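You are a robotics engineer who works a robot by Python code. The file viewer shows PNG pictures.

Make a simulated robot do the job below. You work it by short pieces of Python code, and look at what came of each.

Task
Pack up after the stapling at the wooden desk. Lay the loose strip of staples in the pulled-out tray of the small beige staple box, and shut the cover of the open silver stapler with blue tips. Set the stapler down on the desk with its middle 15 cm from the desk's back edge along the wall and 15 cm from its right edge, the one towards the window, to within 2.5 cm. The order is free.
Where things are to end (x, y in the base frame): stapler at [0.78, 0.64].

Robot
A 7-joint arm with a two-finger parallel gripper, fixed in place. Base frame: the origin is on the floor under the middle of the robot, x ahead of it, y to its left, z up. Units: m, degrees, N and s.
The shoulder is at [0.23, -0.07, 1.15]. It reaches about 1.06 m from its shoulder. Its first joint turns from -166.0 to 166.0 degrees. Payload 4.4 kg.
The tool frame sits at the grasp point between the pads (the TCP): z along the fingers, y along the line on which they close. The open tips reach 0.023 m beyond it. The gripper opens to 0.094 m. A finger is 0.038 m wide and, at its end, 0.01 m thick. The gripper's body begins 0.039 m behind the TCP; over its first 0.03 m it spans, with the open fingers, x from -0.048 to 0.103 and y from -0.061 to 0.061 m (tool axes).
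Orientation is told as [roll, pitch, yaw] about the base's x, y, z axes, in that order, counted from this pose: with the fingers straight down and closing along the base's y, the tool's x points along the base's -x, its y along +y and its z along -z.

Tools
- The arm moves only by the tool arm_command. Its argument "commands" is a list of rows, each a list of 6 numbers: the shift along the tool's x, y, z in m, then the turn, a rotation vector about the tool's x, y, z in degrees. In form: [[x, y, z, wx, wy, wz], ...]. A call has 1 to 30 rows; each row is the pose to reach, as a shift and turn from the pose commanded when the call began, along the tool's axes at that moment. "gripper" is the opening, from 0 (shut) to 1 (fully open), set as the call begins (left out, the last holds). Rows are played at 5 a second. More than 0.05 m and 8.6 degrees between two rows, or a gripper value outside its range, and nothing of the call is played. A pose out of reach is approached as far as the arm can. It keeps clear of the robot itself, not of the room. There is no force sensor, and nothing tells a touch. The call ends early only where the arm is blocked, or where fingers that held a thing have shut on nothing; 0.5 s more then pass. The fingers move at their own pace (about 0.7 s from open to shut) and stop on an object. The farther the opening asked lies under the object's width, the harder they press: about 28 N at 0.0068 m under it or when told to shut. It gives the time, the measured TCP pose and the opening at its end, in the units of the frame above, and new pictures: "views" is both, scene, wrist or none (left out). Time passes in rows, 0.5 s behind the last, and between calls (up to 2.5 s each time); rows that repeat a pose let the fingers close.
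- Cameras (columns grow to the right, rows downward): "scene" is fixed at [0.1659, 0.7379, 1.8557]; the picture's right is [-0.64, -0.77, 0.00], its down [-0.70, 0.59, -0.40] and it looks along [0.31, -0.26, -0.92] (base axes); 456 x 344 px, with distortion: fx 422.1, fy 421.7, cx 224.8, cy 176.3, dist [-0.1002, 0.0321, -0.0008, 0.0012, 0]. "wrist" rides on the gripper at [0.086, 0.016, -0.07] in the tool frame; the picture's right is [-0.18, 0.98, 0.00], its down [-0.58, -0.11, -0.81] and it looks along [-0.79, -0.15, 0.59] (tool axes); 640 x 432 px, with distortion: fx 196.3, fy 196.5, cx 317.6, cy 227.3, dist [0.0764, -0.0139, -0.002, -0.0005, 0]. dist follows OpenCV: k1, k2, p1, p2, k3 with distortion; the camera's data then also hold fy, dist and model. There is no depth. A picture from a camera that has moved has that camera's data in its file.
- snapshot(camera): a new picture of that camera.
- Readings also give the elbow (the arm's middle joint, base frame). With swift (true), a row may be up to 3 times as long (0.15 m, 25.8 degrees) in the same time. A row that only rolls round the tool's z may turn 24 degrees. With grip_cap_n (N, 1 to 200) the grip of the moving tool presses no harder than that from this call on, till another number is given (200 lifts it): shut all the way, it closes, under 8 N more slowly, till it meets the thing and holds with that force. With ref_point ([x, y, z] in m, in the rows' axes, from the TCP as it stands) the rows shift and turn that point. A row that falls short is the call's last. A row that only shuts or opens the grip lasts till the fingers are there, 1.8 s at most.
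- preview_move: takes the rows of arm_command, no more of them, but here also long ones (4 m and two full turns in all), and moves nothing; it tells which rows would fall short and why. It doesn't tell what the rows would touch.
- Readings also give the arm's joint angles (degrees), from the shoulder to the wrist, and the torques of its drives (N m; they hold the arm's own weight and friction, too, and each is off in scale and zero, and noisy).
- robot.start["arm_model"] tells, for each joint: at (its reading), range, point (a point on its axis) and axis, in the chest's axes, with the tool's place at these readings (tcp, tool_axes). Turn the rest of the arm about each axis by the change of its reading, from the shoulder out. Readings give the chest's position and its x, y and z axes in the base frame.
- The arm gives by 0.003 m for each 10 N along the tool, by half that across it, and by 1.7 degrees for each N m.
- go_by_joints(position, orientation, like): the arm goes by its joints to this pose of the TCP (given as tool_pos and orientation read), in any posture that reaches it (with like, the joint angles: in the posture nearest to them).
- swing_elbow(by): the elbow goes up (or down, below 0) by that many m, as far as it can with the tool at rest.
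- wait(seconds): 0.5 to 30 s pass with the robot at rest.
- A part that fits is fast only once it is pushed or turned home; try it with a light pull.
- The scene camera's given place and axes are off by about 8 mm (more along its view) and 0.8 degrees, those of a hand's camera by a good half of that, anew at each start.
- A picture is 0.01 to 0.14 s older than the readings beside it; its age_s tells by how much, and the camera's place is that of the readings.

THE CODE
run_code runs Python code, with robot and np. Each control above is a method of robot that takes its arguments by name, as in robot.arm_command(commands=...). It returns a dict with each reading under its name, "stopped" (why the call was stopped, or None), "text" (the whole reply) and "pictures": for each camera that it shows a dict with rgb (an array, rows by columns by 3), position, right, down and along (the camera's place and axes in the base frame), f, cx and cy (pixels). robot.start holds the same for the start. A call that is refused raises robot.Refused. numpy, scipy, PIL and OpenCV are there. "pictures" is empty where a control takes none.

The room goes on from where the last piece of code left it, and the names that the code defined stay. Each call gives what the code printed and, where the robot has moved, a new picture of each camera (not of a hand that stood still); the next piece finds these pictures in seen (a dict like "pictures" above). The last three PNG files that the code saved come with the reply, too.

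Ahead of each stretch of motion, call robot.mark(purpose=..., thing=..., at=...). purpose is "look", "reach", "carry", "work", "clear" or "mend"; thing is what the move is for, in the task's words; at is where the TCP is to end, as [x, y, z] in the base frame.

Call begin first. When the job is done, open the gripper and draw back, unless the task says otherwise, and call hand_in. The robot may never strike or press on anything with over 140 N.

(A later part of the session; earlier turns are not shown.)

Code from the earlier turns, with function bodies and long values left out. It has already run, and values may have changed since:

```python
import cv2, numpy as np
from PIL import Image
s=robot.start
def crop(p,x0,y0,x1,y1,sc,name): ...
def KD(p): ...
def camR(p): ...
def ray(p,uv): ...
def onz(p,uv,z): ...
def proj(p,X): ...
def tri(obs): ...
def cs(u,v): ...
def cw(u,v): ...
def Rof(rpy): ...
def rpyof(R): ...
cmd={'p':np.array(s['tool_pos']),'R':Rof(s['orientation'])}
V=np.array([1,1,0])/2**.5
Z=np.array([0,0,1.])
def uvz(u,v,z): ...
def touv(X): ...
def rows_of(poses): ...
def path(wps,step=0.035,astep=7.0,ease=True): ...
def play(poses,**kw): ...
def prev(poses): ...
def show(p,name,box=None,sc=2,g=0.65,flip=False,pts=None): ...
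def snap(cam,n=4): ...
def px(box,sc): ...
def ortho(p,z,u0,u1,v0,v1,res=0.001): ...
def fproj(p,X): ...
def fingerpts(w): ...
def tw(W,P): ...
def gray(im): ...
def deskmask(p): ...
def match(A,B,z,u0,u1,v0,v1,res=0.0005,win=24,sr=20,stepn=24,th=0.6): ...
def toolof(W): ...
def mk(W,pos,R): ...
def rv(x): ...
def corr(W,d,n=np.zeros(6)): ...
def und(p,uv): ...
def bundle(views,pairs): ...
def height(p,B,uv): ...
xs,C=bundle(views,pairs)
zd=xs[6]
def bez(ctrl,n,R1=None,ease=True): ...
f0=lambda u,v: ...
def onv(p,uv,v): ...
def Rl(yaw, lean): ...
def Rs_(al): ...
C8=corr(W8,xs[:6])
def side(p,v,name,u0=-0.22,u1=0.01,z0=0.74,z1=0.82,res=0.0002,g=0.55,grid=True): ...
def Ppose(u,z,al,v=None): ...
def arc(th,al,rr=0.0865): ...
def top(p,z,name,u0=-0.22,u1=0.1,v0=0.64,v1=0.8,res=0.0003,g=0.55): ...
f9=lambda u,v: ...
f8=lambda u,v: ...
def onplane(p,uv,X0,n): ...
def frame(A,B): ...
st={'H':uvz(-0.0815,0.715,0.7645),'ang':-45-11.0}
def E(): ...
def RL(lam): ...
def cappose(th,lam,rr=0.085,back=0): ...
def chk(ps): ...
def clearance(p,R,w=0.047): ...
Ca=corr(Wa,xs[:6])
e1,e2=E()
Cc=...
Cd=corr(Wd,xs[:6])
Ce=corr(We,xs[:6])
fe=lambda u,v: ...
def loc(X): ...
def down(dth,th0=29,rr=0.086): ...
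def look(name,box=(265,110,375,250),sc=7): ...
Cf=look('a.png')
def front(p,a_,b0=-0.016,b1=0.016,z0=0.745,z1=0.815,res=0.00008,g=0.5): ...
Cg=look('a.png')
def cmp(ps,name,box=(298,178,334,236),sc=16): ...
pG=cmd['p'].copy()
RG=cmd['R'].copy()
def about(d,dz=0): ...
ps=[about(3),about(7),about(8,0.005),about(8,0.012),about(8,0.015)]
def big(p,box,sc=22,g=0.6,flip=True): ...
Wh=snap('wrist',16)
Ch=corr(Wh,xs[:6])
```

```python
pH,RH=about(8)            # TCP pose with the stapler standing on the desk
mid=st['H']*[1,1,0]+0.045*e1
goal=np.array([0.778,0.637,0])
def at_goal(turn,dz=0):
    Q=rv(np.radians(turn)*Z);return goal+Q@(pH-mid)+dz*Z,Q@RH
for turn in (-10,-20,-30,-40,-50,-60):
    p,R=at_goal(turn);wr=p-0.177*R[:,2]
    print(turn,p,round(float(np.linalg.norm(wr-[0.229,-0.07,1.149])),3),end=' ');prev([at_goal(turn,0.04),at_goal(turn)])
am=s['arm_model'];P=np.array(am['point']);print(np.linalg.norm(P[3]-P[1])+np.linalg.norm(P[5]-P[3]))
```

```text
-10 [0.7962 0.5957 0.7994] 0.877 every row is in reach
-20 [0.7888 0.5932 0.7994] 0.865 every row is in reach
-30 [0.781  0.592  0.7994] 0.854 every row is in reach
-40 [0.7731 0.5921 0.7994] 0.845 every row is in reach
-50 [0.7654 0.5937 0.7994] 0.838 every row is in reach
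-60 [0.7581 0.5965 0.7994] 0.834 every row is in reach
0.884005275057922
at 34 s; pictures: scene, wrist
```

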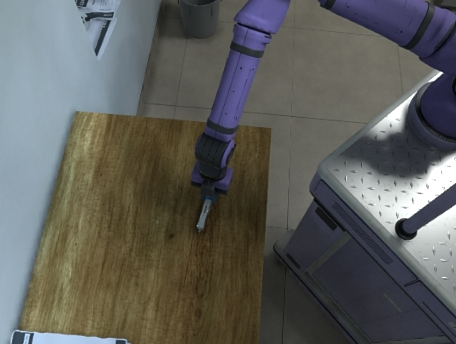

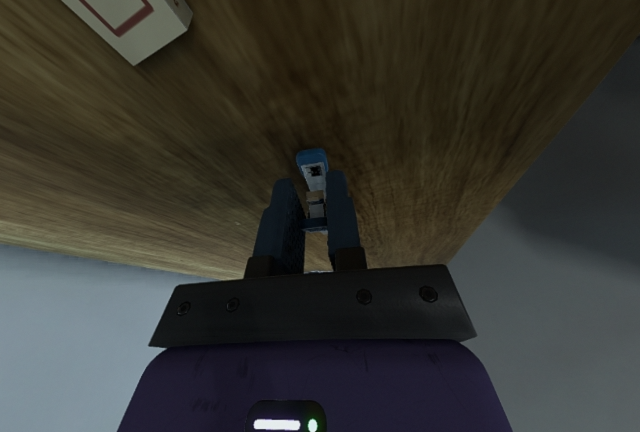

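```python
goal=np.array([0.7775,0.636,0]);turn=-16
pf,Rf=at_goal(turn,-0.002)
ps=bez([cmd['p']+0.05*Z+0.02*V,pf+0.07*Z-0.02*V,pf+0.012*Z],12,R1=Rf)+[(pf+0.005*Z,Rf),(pf+0.001*Z,Rf),(pf,Rf)]
chk(ps);prev(ps)
robot.mark(purpose='carry',thing='stapler',at=list(map(float,pf)))
r=play(ps)
Ci=look('a.png');Si=snap('scene')
show(dict(C['S'],rgb=Si['rgb']),'b.png',box=(60,90,220,220),sc=6,pts=[[0.78,0.64,0.77]])
print(toolof(Ci)[0],pf)
```

```text
max step 0.03663627487680382 1.7546296296296486
every row is in reach
stopped None t 37.1 pos [0.7922, 0.5935, 0.7995] uvz [0.1405 0.9798 0.7995] err [0.0009 0.0005 0.0021] ori [-0.1, -12.3, 107.9] w 0.0188 
 q [-34.1, 93.0, 56.4, 33.9, -53.0, 60.8, -48.2] tau [0.65, -51.08, 9.88, -5.2, 0.38, -0.38, 0.28] elbow [0.5923, 0.2187, 1.1032]
[0.7893 0.5912 0.7964] [0.7913 0.593  0.7974]
at 37 s; pictures: scene, wrist, a.png, b.png
```

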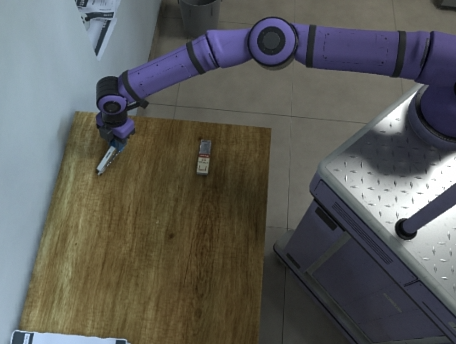

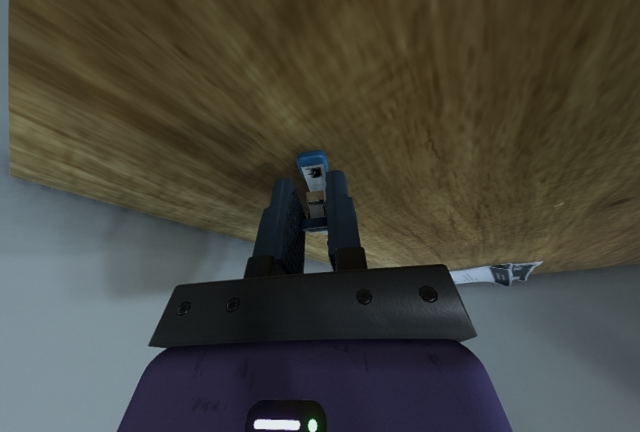

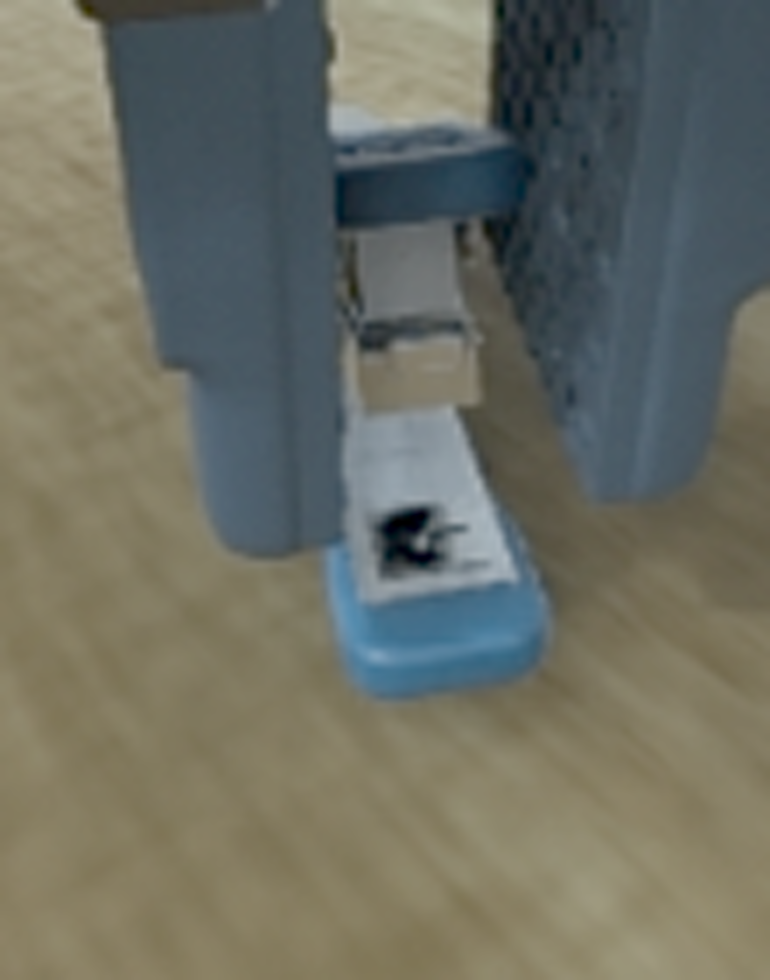

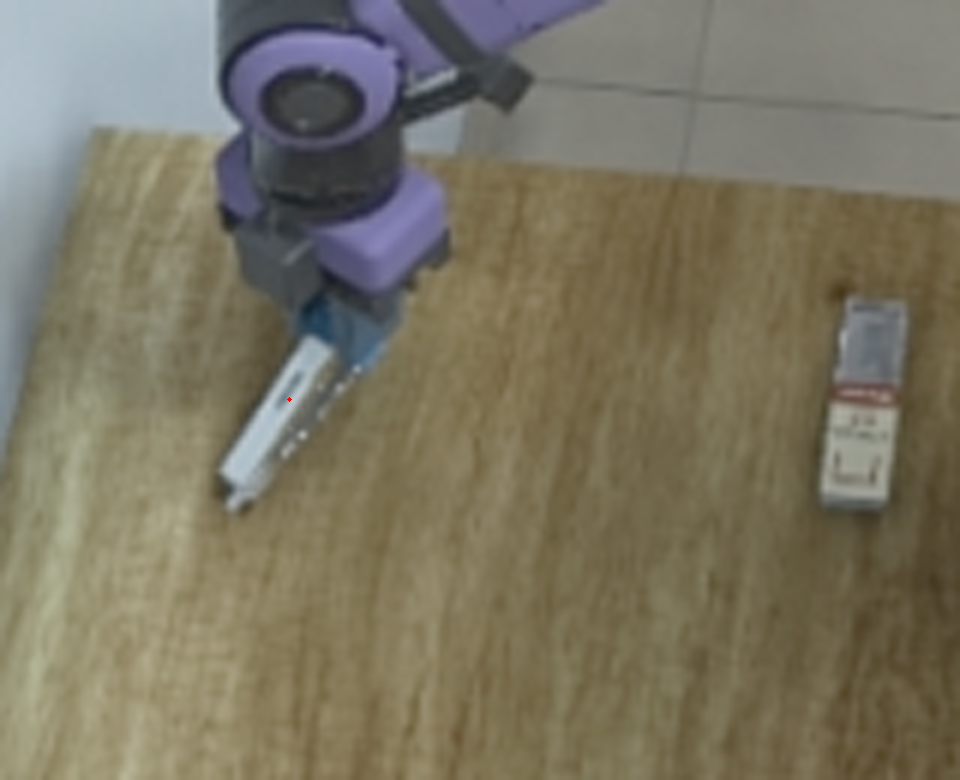

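```python
for q in [(10,173),(8,20),(130,208),(240,239),(600,268)]: print(q,touv(onz(Ci,q,zd)))
print('goal',touv(goal))
Q=rv(np.radians(turn)*Z);st['H']=goal+Q@(st['H']-mid);st['ang']+=turn;e1,e2=E()
end=pf+0.10*Z+0.01*e1-0.07*e2
robot.mark(purpose='clear',thing='stapler',at=list(map(float,end)))
r=play([(pf,Rf)],gripper=0.7)
Cj=look('a.png')
ps=bez([pf+0.05*Z+0.008*e1,pf+0.09*Z+0.01*e1,end],6);chk(ps)
r=play(ps,gripper=1.0)
snap('wrist',2);Ck=corr(snap('wrist',8),xs[:6]);Sk=dict(C['S'],rgb=snap('scene',8)['rgb'])
show(Ck,'b.png',box=(150,10,350,170),sc=6,flip=True)
show(Sk,'c.png',box=(60,90,230,220),sc=6,pts=[[0.78,0.64,0.77]])
```

```text
(10, 173) [0.2509 1.1412 0.7491]
(8, 20) [0.2515 1.0186 0.7491]
(130, 208) [0.1933 1.1438 0.7491]
(240, 239) [0.0866 1.1457 0.7491]
(600, 268) [-0.65    0.6767  0.7491]
goal [0.1001 0.9995 0.    ]
stopped None t 37.9 pos [0.7922, 0.5937, 0.7988] uvz [0.1404 0.98   0.7988] err [0.0009 0.0007 0.0014] ori [0.0, -12.0, 107.9] w 0.0662 
 q [-34.3, 93.1, 56.3, 33.6, -53.1, 60.9, -48.1] tau [0.21, -52.66, 10.05, -5.25, 0.38, -0.11, 0.32] elbow [0.5923, 0.2232, 1.0992]
max step 0.029933582537791728 7.18013170261448e-15
stopped None t 40.2 pos [0.7262, 0.5624, 0.8975] uvz [0.1158 0.9112 0.8975] err [-0.0015  0.0003  0.0001] ori [0.0, -11.9, 107.9] w 0.0939 
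 q [-24.9, 77.4, 54.9, 65.4, -54.8, 54.8, -31.5] tau [1.29, -48.62, 15.04, -5.17, 0.44, -0.3, 0.42] elbow [0.6337, 0.1536, 1.2291]
at 40 s; pictures: scene, wrist, a.png, b.png, c.png
```

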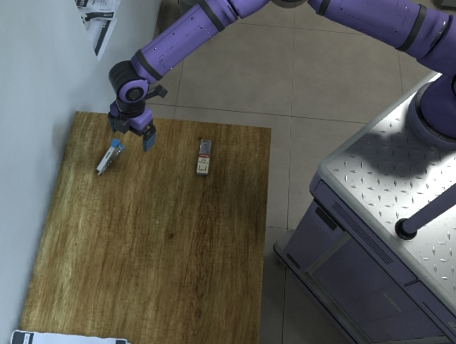

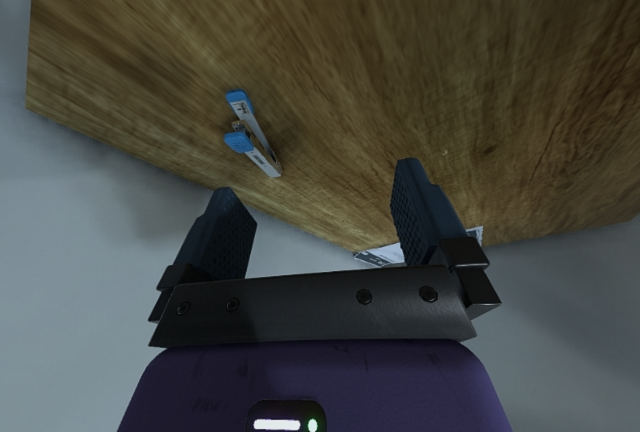

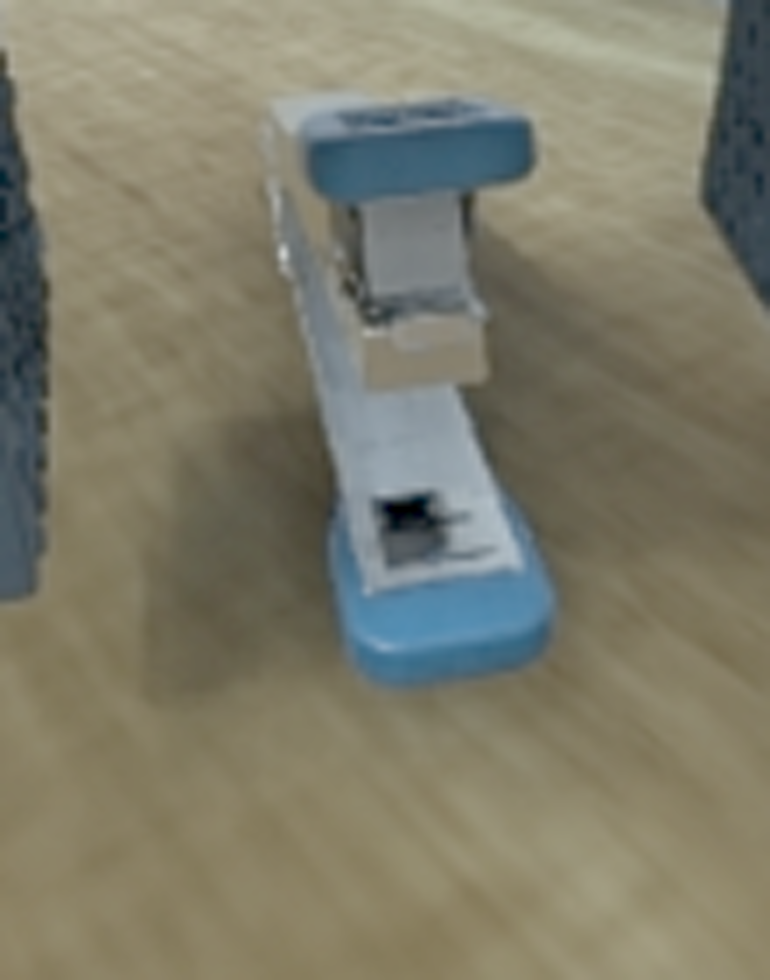

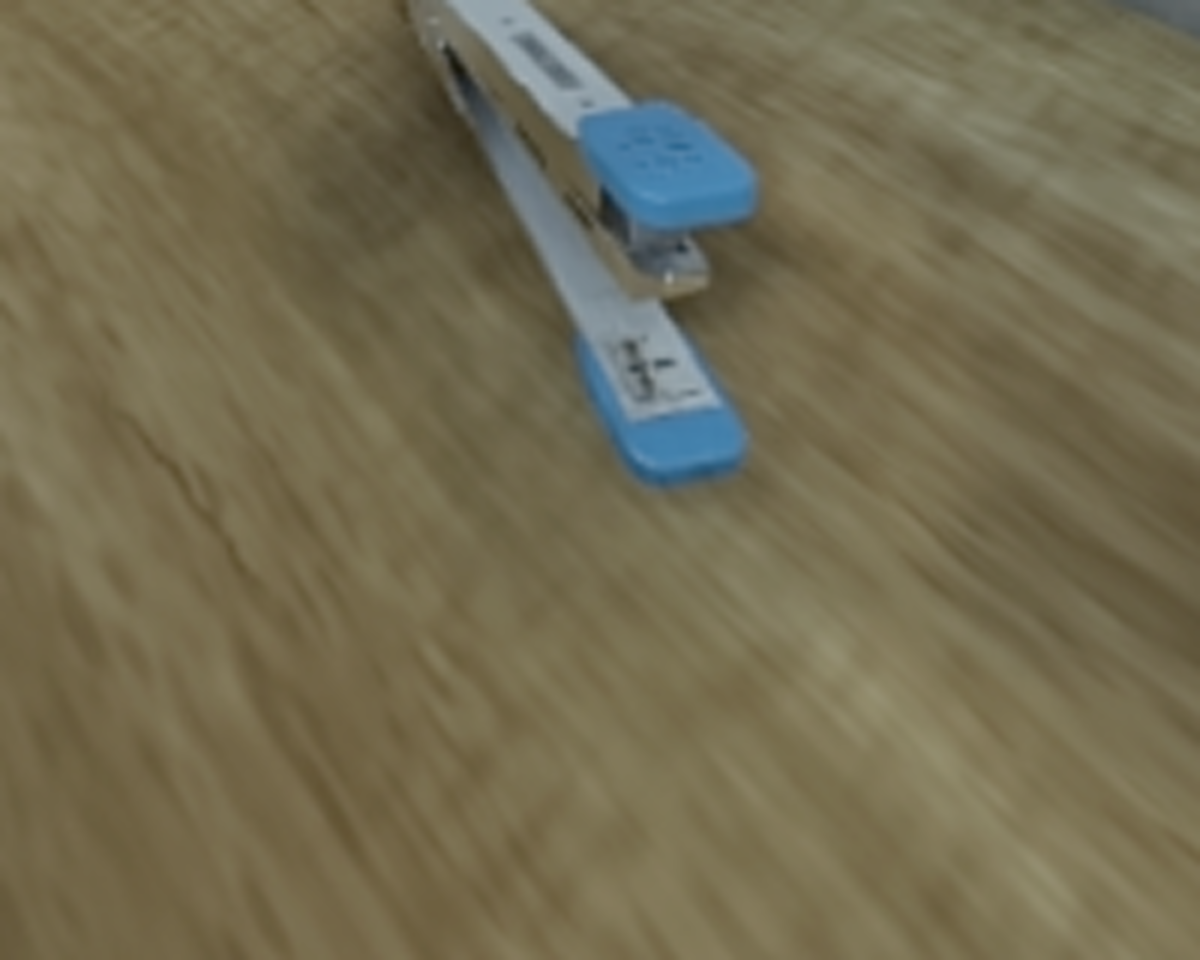

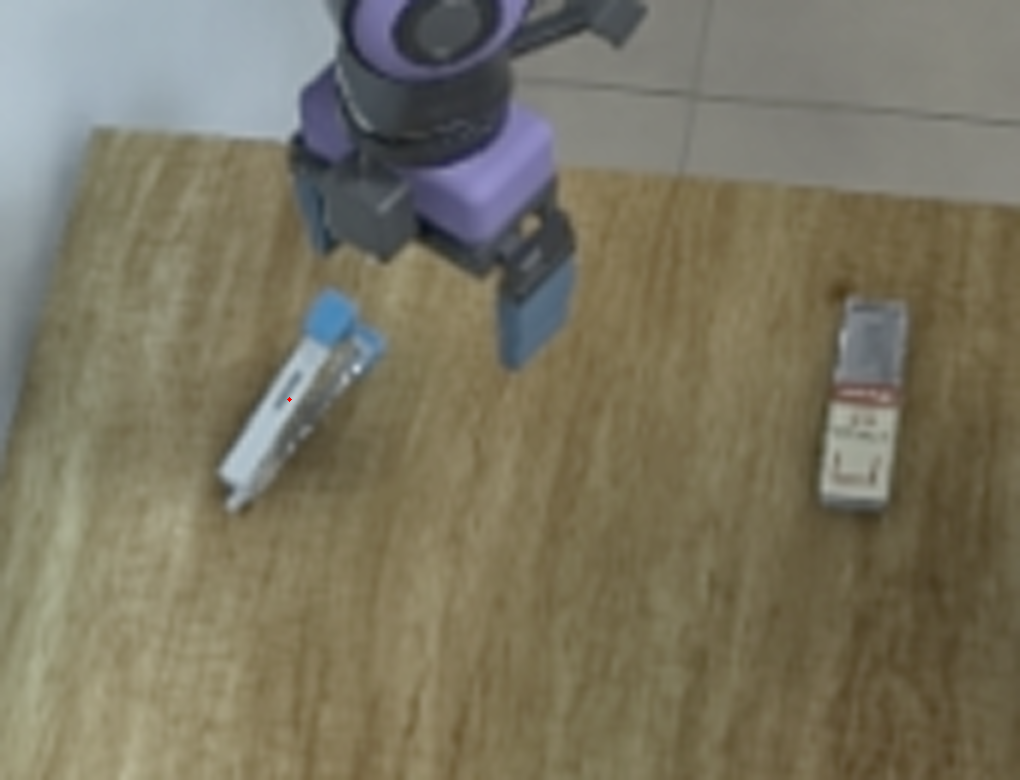

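```python
fk=lambda u,v:px((150,10),6)(1199-u,959-v);sk=px((60,90),6)
F=onz(Ck,fk(700,472),0.753);print('front',F,touv(F))
m=F-0.053*e1;print('middle',m,'from right edge',0.2512-touv(m)[0],'from back edge',1.1445-touv(m)[1])
Bk=onz(Sk,sk(240,497),0.752);Fs=onz(Sk,sk(376,330),0.752);print('scene middle',(Bk+Fs)/2)
Image.fromarray(np.hstack([big(Cj,(298,185,334,240),16),big(Ck,(218,105,254,160),16)])).save('a.png')
```

```text
front [0.794  0.5883 0.753 ] [0.1454 0.9775 0.753 ]
middle [0.7778 0.6388 0.753 ] from right edge 0.1529165973999682 from back edge 0.14282272513815597
scene middle [0.778  0.6349 0.752 ]
at 40 s; pictures: a.png
```

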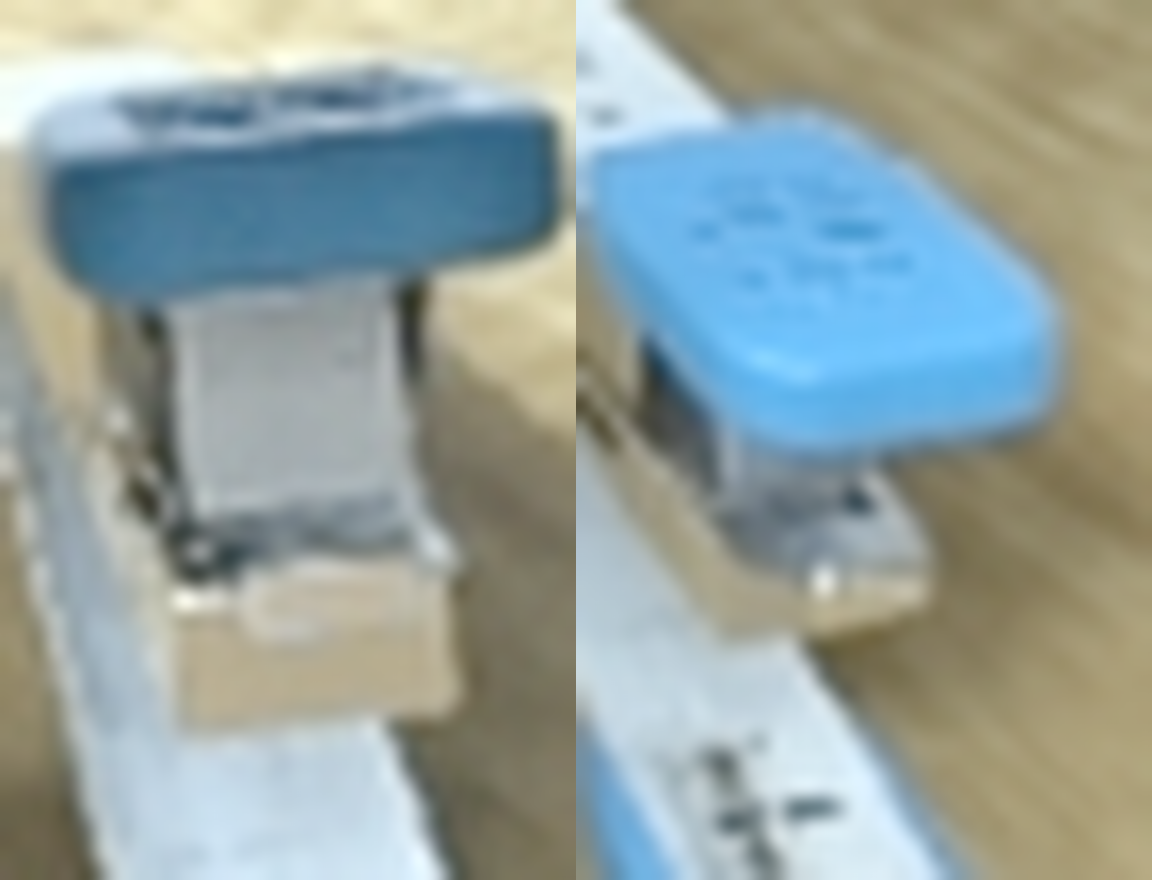

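Request:
hand_in()

```text
Handed in.
```

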